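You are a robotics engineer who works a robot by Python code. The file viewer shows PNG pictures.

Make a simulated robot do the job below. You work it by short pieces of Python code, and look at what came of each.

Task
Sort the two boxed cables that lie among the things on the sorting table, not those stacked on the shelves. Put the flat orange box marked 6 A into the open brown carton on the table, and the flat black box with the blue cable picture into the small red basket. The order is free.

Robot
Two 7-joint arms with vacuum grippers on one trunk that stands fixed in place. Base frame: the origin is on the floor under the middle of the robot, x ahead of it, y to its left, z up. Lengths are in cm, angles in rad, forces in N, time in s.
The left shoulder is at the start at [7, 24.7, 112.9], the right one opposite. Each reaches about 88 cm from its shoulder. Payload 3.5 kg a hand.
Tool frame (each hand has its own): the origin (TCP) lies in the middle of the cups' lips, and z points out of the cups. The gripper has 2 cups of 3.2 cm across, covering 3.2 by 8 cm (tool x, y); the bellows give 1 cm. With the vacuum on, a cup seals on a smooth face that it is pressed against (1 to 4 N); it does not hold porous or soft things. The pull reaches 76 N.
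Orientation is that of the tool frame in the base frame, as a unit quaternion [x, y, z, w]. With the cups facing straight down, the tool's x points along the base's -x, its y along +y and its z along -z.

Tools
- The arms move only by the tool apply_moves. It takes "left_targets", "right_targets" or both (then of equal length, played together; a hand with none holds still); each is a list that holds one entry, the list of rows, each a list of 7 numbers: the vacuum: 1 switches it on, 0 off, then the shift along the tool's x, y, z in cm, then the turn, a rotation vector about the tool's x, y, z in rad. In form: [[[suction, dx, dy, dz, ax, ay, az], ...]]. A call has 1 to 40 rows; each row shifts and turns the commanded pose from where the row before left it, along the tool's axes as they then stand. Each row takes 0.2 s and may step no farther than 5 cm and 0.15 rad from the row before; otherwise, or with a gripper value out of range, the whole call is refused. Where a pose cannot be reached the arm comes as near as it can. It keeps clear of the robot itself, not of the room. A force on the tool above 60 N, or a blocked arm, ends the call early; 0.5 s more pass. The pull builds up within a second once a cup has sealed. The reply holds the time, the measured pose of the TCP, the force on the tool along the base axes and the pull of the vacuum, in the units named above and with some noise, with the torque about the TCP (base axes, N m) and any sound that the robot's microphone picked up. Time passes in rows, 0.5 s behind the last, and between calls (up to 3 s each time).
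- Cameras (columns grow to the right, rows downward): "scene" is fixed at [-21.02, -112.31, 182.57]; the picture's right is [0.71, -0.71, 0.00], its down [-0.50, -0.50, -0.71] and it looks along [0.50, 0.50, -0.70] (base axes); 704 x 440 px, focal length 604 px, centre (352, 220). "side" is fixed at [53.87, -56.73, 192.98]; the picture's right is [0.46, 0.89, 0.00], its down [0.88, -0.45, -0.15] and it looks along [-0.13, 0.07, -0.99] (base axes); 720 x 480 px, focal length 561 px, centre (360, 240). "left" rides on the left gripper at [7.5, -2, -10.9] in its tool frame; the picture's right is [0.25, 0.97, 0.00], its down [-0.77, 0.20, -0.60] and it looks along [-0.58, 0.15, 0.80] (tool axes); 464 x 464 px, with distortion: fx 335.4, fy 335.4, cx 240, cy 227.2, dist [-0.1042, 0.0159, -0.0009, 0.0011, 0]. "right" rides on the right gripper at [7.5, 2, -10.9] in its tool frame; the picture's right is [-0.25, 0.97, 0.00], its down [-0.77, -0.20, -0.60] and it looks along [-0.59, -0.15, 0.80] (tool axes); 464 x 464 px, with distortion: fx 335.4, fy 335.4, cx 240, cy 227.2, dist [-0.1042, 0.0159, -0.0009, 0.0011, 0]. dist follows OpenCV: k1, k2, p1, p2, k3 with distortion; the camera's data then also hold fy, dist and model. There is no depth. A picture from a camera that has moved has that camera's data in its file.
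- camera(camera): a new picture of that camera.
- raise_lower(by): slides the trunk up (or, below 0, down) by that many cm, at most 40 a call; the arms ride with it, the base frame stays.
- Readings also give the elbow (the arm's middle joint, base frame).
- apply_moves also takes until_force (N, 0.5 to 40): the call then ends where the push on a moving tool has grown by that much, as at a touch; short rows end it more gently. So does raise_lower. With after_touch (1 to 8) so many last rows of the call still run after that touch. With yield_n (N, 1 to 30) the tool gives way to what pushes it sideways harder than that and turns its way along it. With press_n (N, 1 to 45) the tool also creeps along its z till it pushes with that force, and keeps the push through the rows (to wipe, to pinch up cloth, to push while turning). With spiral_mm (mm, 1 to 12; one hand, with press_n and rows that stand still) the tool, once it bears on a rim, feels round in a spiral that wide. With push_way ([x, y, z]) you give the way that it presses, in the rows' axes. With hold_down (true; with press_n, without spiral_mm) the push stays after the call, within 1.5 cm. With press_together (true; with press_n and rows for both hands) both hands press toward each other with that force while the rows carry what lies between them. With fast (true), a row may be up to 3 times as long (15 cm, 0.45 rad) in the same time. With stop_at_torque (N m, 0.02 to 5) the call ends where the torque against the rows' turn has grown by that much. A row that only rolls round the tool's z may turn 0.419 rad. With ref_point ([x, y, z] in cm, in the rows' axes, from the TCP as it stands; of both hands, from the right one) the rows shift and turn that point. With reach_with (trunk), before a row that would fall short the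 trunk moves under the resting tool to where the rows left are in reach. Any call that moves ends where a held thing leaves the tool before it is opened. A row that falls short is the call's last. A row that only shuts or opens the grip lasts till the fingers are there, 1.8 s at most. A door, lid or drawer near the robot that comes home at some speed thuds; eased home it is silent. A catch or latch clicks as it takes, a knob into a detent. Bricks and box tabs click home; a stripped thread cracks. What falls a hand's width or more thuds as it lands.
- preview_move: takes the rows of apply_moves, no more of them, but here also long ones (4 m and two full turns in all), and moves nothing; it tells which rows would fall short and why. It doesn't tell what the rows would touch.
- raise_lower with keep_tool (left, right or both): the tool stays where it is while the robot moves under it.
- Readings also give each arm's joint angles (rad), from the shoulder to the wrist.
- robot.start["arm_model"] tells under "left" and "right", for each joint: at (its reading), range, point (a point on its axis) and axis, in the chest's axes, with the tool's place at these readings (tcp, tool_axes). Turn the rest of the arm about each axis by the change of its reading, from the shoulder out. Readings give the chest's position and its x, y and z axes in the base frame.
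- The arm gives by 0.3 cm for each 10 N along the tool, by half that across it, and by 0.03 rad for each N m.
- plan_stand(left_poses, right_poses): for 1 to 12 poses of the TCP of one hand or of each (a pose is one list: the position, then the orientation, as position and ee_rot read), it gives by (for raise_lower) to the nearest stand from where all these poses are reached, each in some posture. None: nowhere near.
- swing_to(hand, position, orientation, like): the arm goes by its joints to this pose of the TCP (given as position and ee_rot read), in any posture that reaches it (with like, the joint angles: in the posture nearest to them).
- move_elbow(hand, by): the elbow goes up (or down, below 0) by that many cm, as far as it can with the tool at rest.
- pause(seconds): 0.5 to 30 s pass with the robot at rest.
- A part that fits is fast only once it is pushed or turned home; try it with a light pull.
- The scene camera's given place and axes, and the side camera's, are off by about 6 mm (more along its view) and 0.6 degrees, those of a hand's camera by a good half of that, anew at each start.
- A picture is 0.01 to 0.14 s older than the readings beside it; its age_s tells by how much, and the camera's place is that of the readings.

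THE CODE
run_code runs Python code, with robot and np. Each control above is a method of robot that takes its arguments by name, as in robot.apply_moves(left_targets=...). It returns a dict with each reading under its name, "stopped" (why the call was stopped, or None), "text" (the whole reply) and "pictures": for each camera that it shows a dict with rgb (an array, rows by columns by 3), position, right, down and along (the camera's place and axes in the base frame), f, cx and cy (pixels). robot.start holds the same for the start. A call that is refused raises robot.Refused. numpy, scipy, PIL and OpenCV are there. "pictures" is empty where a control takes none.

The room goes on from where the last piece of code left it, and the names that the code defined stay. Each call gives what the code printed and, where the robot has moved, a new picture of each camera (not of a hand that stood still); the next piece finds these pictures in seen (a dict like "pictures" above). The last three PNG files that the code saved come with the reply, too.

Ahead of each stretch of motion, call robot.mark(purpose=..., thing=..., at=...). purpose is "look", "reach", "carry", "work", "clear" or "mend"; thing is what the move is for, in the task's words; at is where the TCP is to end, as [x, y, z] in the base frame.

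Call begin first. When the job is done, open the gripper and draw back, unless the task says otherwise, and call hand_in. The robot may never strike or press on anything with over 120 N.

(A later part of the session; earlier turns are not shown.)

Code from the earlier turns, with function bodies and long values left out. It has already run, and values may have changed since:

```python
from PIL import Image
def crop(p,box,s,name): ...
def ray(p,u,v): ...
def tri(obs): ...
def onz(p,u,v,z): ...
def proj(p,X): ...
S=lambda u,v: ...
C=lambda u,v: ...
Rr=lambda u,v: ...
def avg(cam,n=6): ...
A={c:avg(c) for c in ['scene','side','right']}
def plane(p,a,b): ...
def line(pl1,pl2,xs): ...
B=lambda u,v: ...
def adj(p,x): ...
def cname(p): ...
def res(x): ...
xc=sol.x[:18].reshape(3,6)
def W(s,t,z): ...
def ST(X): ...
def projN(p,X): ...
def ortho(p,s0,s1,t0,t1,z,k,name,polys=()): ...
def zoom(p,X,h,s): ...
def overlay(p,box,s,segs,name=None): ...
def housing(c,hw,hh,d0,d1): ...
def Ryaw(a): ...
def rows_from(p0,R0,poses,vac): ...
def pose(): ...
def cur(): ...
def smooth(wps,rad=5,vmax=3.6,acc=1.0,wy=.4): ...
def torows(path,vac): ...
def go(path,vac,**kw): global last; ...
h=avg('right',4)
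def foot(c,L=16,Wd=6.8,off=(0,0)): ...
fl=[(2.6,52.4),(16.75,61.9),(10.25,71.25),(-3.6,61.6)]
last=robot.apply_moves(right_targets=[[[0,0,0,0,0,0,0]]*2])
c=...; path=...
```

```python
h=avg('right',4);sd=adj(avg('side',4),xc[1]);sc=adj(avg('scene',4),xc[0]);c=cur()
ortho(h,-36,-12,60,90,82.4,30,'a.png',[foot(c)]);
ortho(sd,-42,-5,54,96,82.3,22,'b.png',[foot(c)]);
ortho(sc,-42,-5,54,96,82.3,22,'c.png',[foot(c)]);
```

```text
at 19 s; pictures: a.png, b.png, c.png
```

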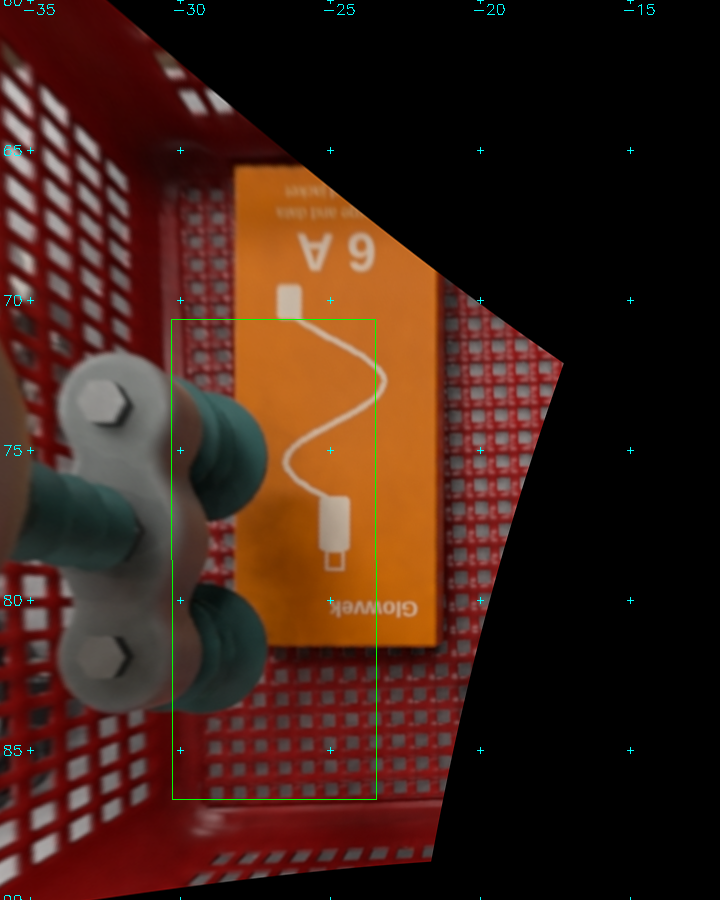

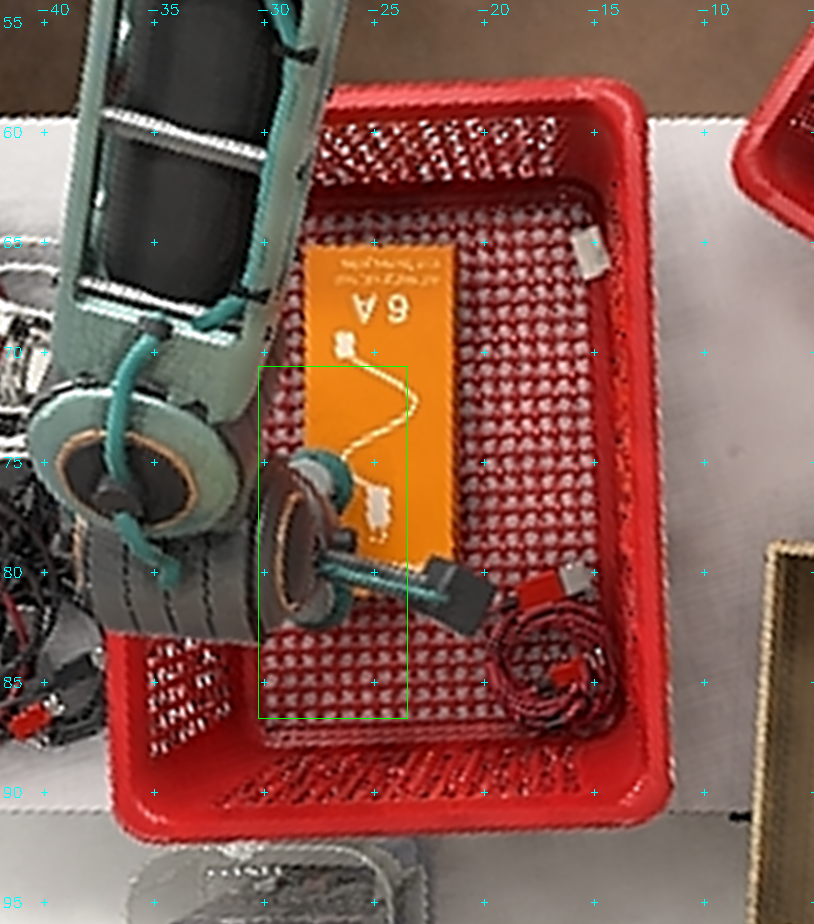

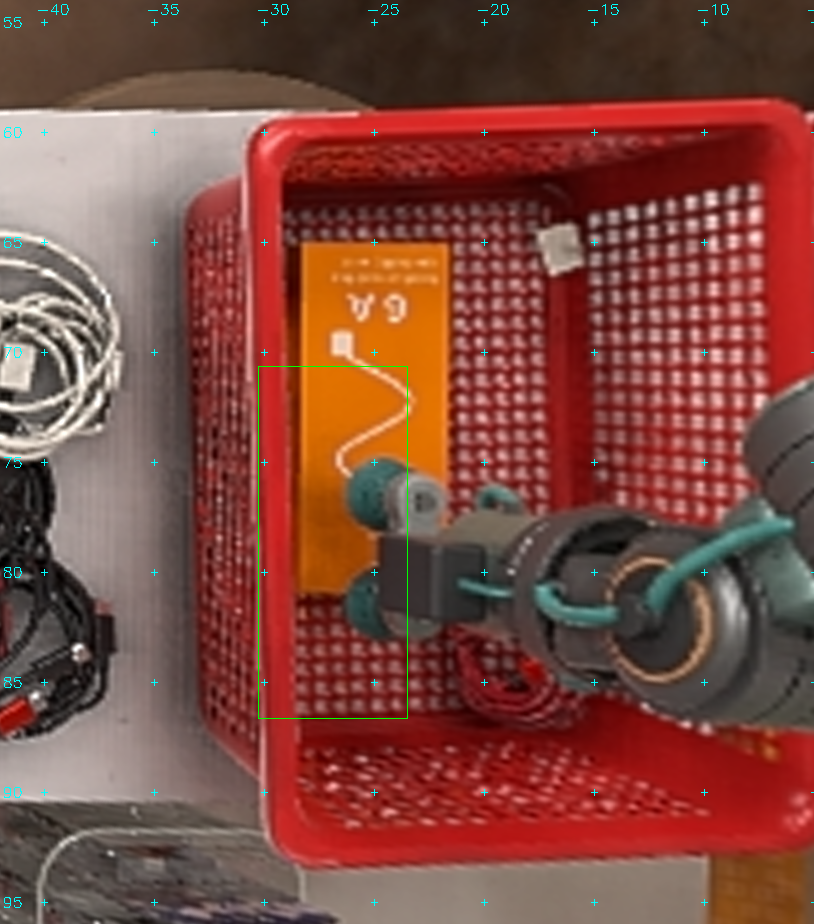

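```python
c=cur();g=(-24.8,73.35)
robot.mark(purpose='reach',thing='flat orange box marked 6 A',at=list(map(float,W(*g,82.3))))
path=smooth([c,(*g,85,0),(*g,83.7,0)],rad=1.5,vmax=2.2,acc=.8)
print(path)
go(path,0)
q=robot.camera(camera='right')['pictures']['right']
# check that the box is still under the cups
def is_or(p,s,t,z):
    u,v=proj(p,W(s,t,z));px=np.asarray(p['rgb'])[int(v)-2:int(v)+3,int(u)-2:int(u)+3].reshape(-1,3).mean(0);return px
chk=[is_or(q,-22,tt,82.3) for tt in (69,73,80.5)];print(chk)
if all(p[1]>.35*p[0] and p[2]<.45*p[0] for p in chk):
    c=cur()
    go([(*g,z,0) for z in np.r_[np.arange(c[2]-.45,82.8,-.45),np.arange(82.6,81.2,-.3)]],1,until_force=3)
print(last['text'])
```

```text
[[-26.72  78.23  85.65  -0.03]
 [-26.32  77.21  85.52  -0.02]
 [-25.69  75.61  85.3   -0.01]
 [-25.06  74.02  84.97  -0.  ]
 [-24.82  73.4   84.15  -0.  ]
 [-24.8   73.35  83.7    0.  ]]
stopped None | at [-24.93  73.31  83.45   0.08] F [0.1, -0.2, 0.2] M [-0.05, 0.01, 0.02] pull 0.0
[array([205.68, 112.08,  38.8 ]), array([199.2 , 101.48,  21.16]), array([155.2 ,  66.04,   0.2 ])]
stopped stopped in row 6 (right hand): the force on the tool changed by as much as was asked; the commanded pose now lies on the row's line, as far along as the tool got | at [-24.6   73.28  82.25   0.08] F [-0.3, 0.1, -0.3] M [-0.01, -0.01, 0.0] pull 75.4
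clock: 22.5
left_position: [55.3, -1.54, 112.86]
left_ee_rot: [0.0, 1.0, 0.0, 0.0]
left_contact_force: [0.2, 0.1, -0.3]
left_moment: [-0.02, -0.01, -0.02]
left_pull: 0.0
left_joint angles: [2.463, -0.195, 0.792, 1.208, 0.955, -1.14, -0.161]
left_elbow: [30.37, 15.75, 138.4]
right_position: [34.42, -69.21, 82.25]
right_ee_rot: [0.924, 0.382, -0.002, 0.0]
right_contact_force: [-0.3, 0.1, -0.3]
right_moment: [-0.01, -0.01, 0.0]
right_pull: 75.4
right_joint angles: [2.302, 0.747, -0.778, 1.548, -0.232, -0.536, 1.47]
right_elbow: [27.0, -50.42, 127.67]
right joints allow a turn about the tool's z of: [2.269, -5.061]
trunk travel left (down, up): [-62.5, 21.5]
chest position: [-0.03, 0.08, 112.88]
chest axes: [[1.0, 0.0, 0.0], [0.0, 1.0, -0.0003], [0.0, 0.0003, 1.0]]
stopped in row 6 (right hand): the force on the tool changed by as much as was asked; the commanded pose now lies on the row's line, as far along as the tool got
at 23 s; pictures: scene, right, side
```

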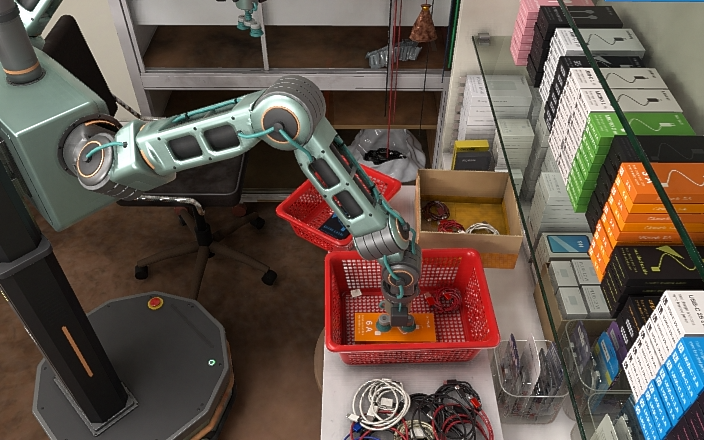

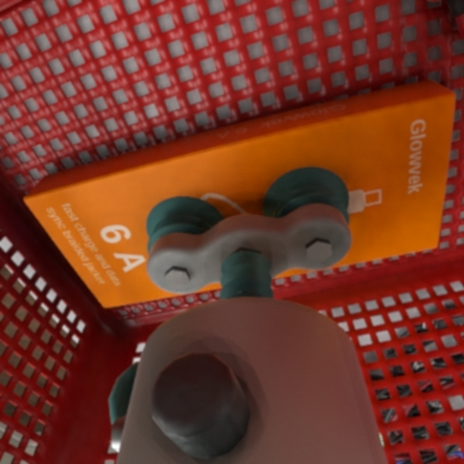

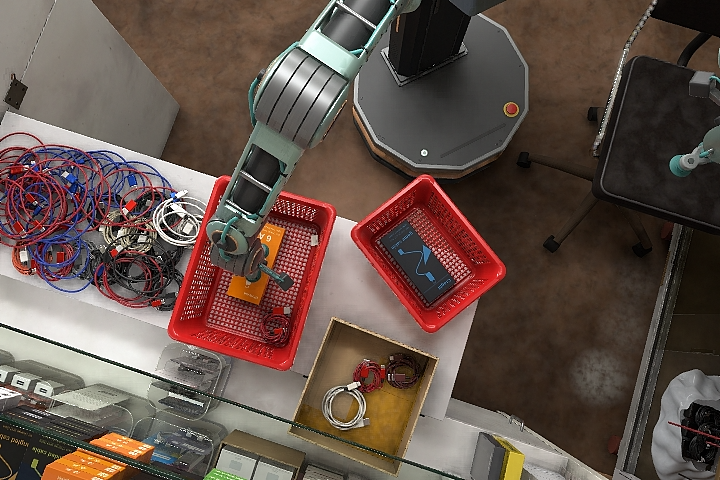

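```python
c=cur();tg=(3.5,86.4)
path=smooth([c,(c[0],c[1],97.5,c[3]),(*tg,97.5,-87),(*tg,87,-87)],rad=[5,4.5],vmax=3.3,acc=.8,wy=.3)
print(path)
print(robot.preview_move(right_targets=[torows(path,1)])['text'])
robot.mark(purpose='carry',thing='flat orange box marked 6 A into the open brown carton',at=list(map(float,W(*tg,84.5))))
go(path,1);print(last['text'])
```

```text
[[-24.6   73.28  82.8    0.08]
 [-24.6   73.28  84.13   0.08]
 [-24.6   73.28  86.24   0.08]
 [-24.6   73.28  89.14   0.08]
 [-24.6   73.28  92.37   0.08]
 [-24.02  73.55  95.43  -1.72]
 [-22.17  74.41  97.14  -7.45]
 [-19.96  75.45  97.5  -14.32]
 [-17.72  76.49  97.5  -21.25]
 [-15.48  77.54  97.5  -28.19]
 [-13.24  78.58  97.5  -35.12]
 [-11.    79.63  97.5  -42.06]
 [ -8.76  80.67  97.5  -48.99]
 [ -6.53  81.72  97.5  -55.93]
 [ -4.29  82.76  97.5  -62.87]
 [ -2.05  83.81  97.5  -69.8 ]
 [  0.19  84.85  97.45 -76.74]
 [  2.31  85.84  96.54 -83.32]
 [  3.46  86.38  93.89 -86.86]
 [  3.5   86.4   90.99 -87.  ]
 [  3.5   86.4   88.88 -87.  ]
 [  3.5   86.4   87.55 -87.  ]
 [  3.5   86.4   87.   -87.  ]]
every row is in reach
stopped None | at [  3.52  86.56  86.86 -87.1 ] F [0.0, 0.0, 0.1] M [0.01, 0.01, -0.06] pull 75.9
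clock: 27.4
left_position: [55.31, -1.56, 112.86]
left_ee_rot: [0.0, 1.0, 0.0, 0.0]
left_contact_force: [-0.5, 0.2, -0.1]
left_moment: [0.02, 0.03, 0.02]
left_pull: 0.0
left_joint angles: [2.463, -0.194, 0.794, 1.21, 0.955, -1.138, -0.159]
left_elbow: [30.83, 15.63, 138.38]
right_position: [63.7, -58.72, 86.86]
right_ee_rot: [0.406, 0.914, 0.0, 0.002]
right_contact_force: [0.0, 0.0, 0.1]
right_moment: [0.01, 0.01, -0.06]
right_pull: 75.9
right_joint angles: [1.81, 0.511, -0.387, 0.653, -0.571, -1.061, 0.764]
right_elbow: [37.44, -43.2, 117.43]
right joints allow a turn about the tool's z of: [3.491, -4.014]
trunk travel left (down, up): [-62.5, 21.5]
chest position: [-0.07, -0.04, 113.0]
chest axes: [[1.0, 0.0, -0.0001], [0.0, 1.0, -0.0001], [0.0001, 0.0001, 1.0]]
at 27 s; pictures: scene, right, side
```

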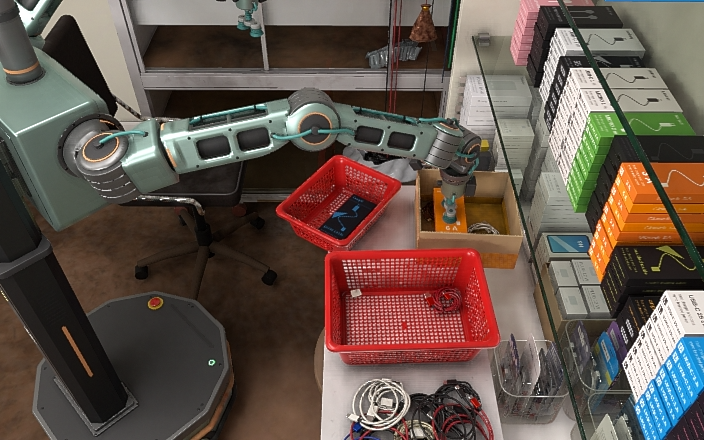

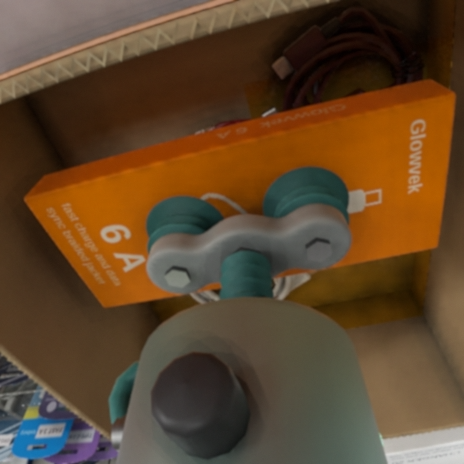

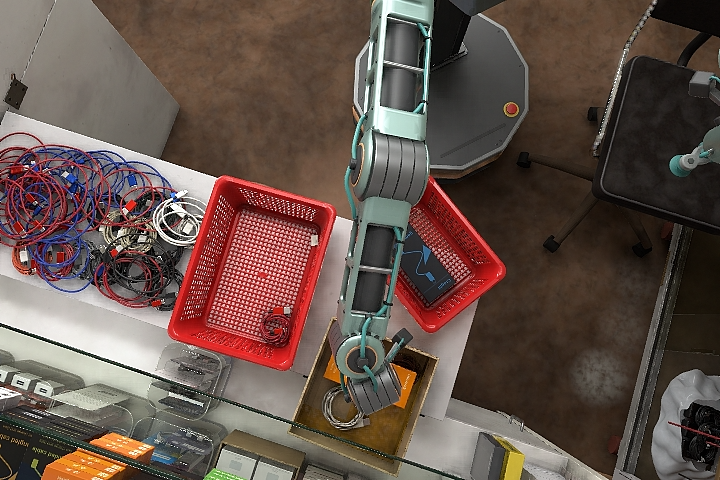

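```python
c=cur()
path=[(c[0],c[1],z,c[3]) for z in np.r_[np.arange(c[2]-.45,85.3,-.45),np.arange(85.2,82.1,-.22)]]
go(path,1,until_force=2);print(last['text'])
```

```text
stopped stopped in row 11 (right hand): the force on the tool changed by as much as was asked; the commanded pose now lies on the row's line, as far along as the tool got | at [  3.38  86.39  84.08 -87.2 ] F [0.7, 0.6, -0.1] M [0.01, -0.02, 0.02] pull 75.4
clock: 30.1
left_position: [55.28, -1.55, 112.86]
left_ee_rot: [0.0, 1.0, 0.0, 0.0]
left_contact_force: [0.6, -0.6, 0.0]
left_moment: [0.02, -0.01, -0.02]
left_pull: 0.0
left_joint angles: [2.463, -0.194, 0.794, 1.21, 0.955, -1.138, -0.159]
left_elbow: [30.83, 15.63, 138.38]
right_position: [63.48, -58.7, 84.08]
right_ee_rot: [0.405, 0.914, 0.002, -0.002]
right_contact_force: [0.7, 0.6, -0.1]
right_moment: [0.01, -0.02, 0.02]
right_pull: 75.4
right_joint angles: [1.74, 0.522, -0.342, 0.607, -0.543, -1.058, 0.749]
right_elbow: [37.32, -43.3, 115.08]
right joints allow a turn about the tool's z of: [3.491, -4.014]
trunk travel left (down, up): [-62.5, 21.5]
chest position: [-0.09, -0.03, 113.0]
chest axes: [[1.0, 0.0, 0.0001], [0.0, 1.0, -0.0002], [-0.0001, 0.0002, 1.0]]
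stopped in row 11 (right hand): the force on the tool changed by as much as was asked; the commanded pose now lies on the row's line, as far along as the tool got
at 30 s; pictures: scene, right, side
```

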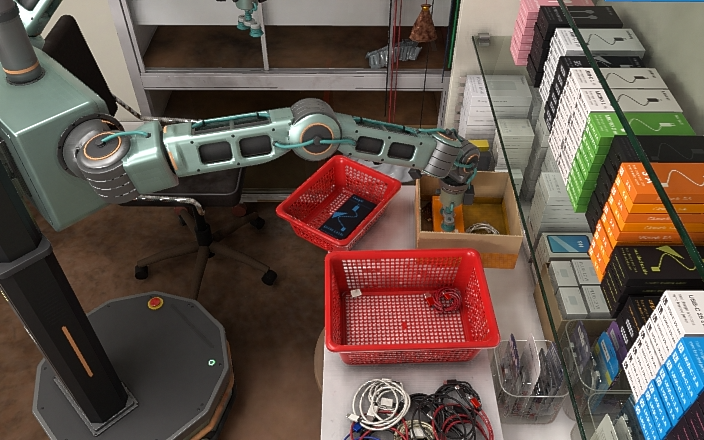

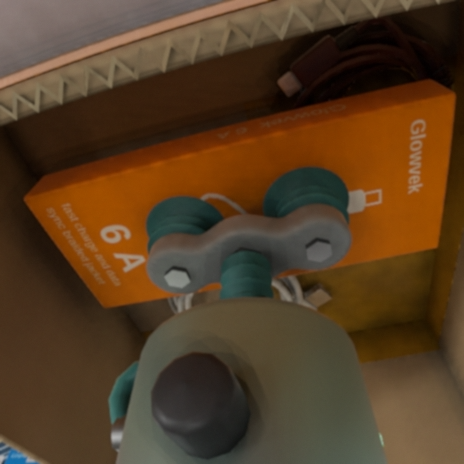

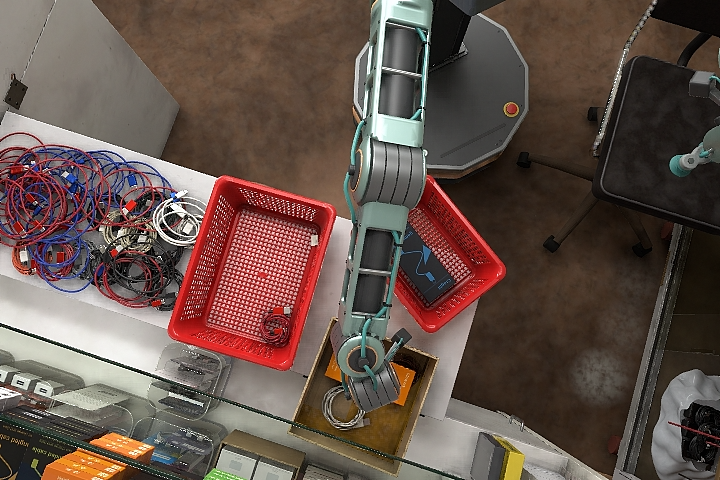

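```python
c=cur();end=(-6,68,106)
robot.mark(purpose='clear',thing='flat orange box in the open brown carton',at=list(map(float,W(*end))))
last=robot.apply_moves(right_targets=[[[0,0,0,0,0,0,0]]*2]);print('pull',last['right_pull'],last['right_contact_force'])
if last['right_pull']<3:
    c=cur()
    path=smooth([c,(c[0],c[1]-.3,98,c[3]),(*end,c[3])],rad=6,vmax=3.6,acc=.8)
    go(path,0);print(last['text'])
```

```text
pull 0.1 [0.9, 0.2, 0.7]
stopped None | at [ -5.89  68.16 105.99 -87.1 ] F [-0.3, 0.3, 0.2] M [-0.02, 0.0, -0.01] pull 0.1
clock: 34.1
left_position: [55.3, -1.58, 112.86]
left_ee_rot: [0.0, 1.0, 0.0, 0.0]
left_contact_force: [0.6, 0.0, -0.1]
left_moment: [-0.02, 0.03, 0.03]
left_pull: 0.1
left_joint angles: [2.461, -0.194, 0.794, 1.21, 0.955, -1.136, -0.159]
left_elbow: [30.83, 15.63, 138.38]
right_position: [44.03, -52.36, 105.99]
right_ee_rot: [0.406, 0.914, -0.001, -0.001]
right_contact_force: [-0.3, 0.3, 0.2]
right_moment: [-0.02, 0.0, -0.01]
right_pull: 0.1
right_joint angles: [2.522, 0.045, -0.998, 1.77, -0.749, -0.817, 0.518]
right_elbow: [28.97, -28.65, 141.03]
right joints allow a turn about the tool's z of: [2.967, -3.665]
trunk travel left (down, up): [-62.5, 21.5]
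chest position: [-0.08, -0.06, 113.03]
chest axes: [[1.0, 0.0, 0.0], [0.0, 1.0, 0.0], [0.0, 0.0, 1.0]]
at 34 s; pictures: scene, right, side
```

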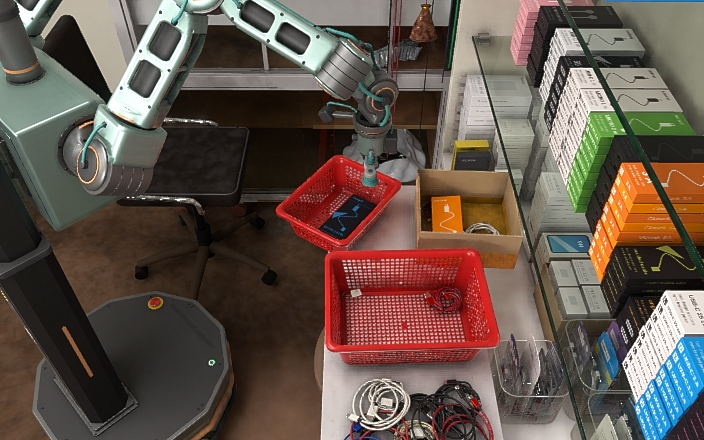

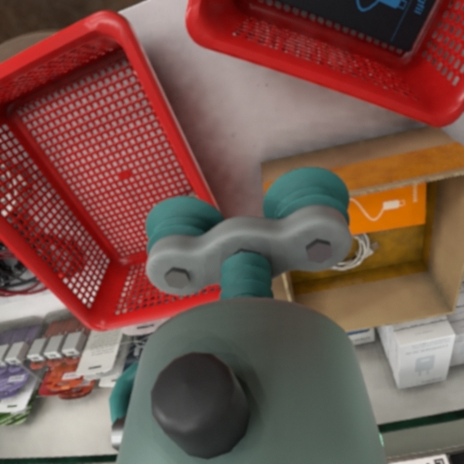

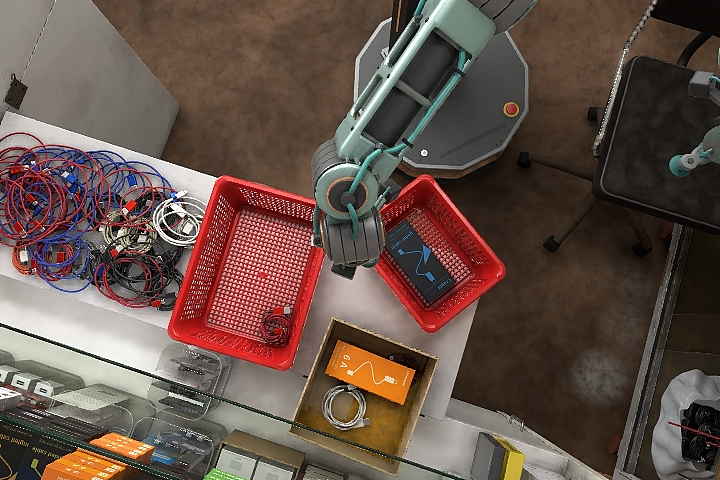

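```python
sd=avg('side',4);sc=avg('scene',4)
crop(sd,(150,150,530,480),3,'a.png')
d1=np.abs(sd['rgb'].astype(int)-A['side']['rgb']).max(2);d2=np.abs(sc['rgb'].astype(int)-A['scene']['rgb']).max(2)
Image.fromarray(np.clip(np.vstack([d1[:,:704],d2])*3,0,255).astype(np.uint8)).save('b.png')
```

```text
at 34 s; pictures: a.png, b.png
```

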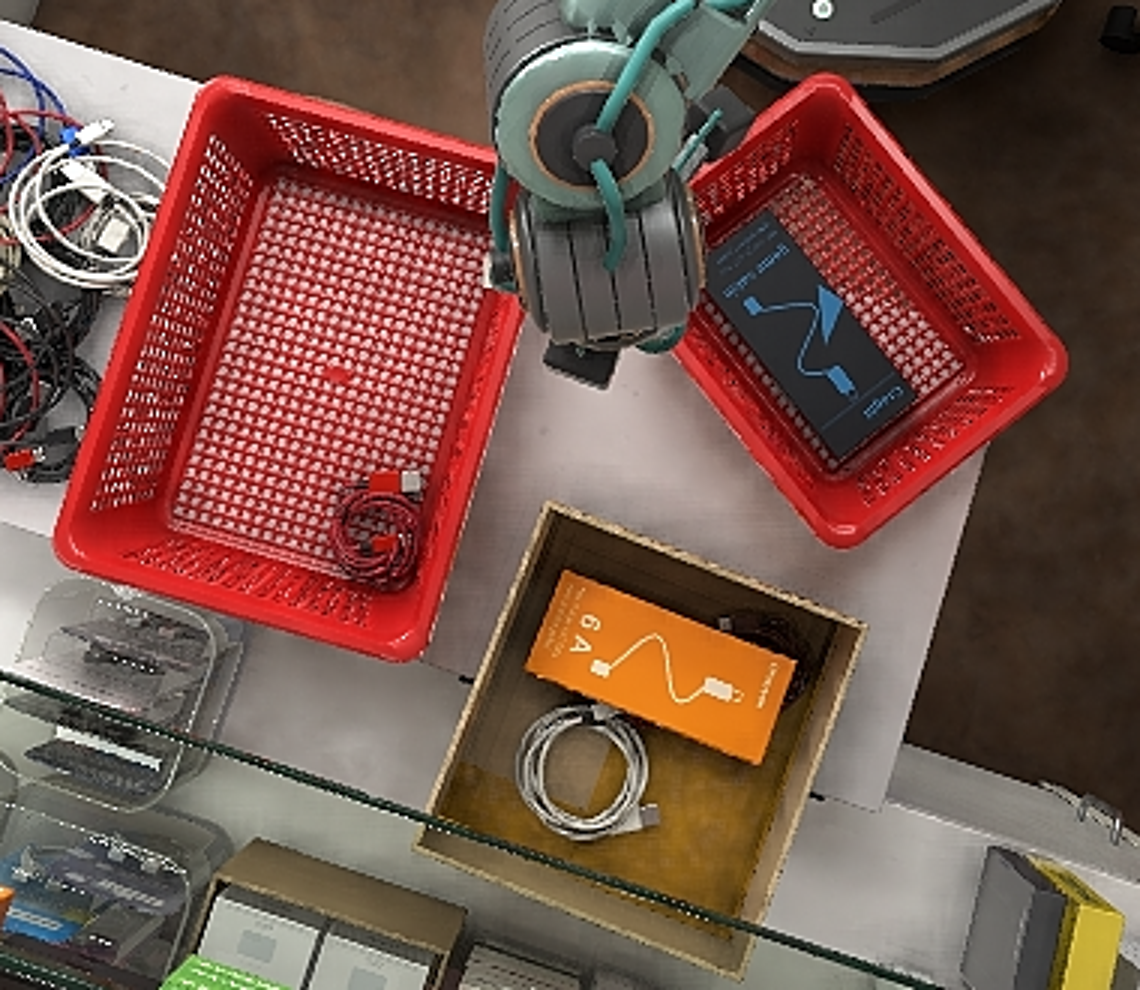

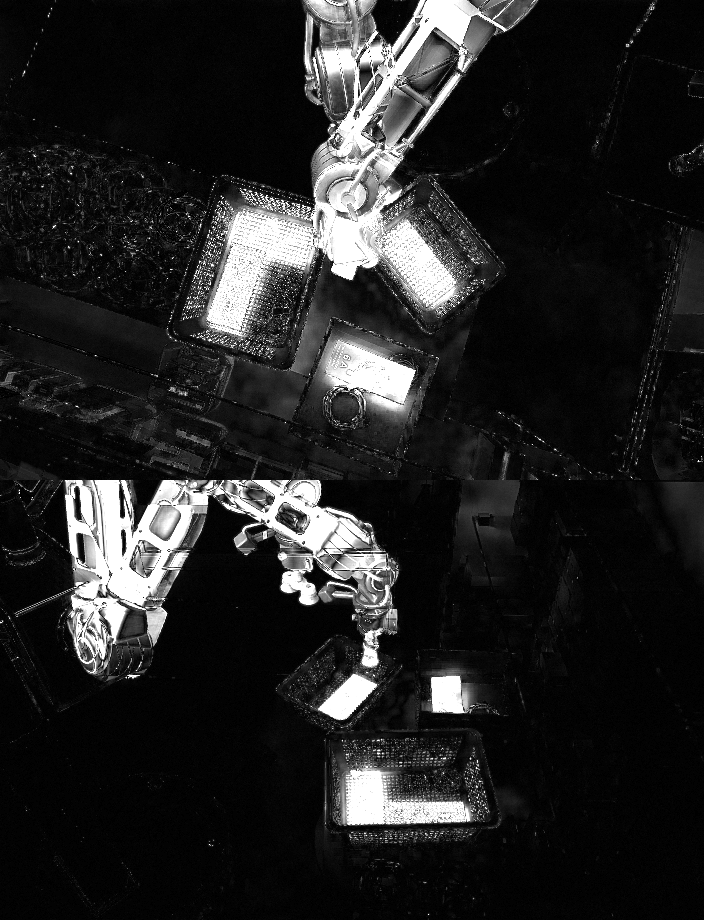

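Request:
hand_in()

```text
Handed in.
```

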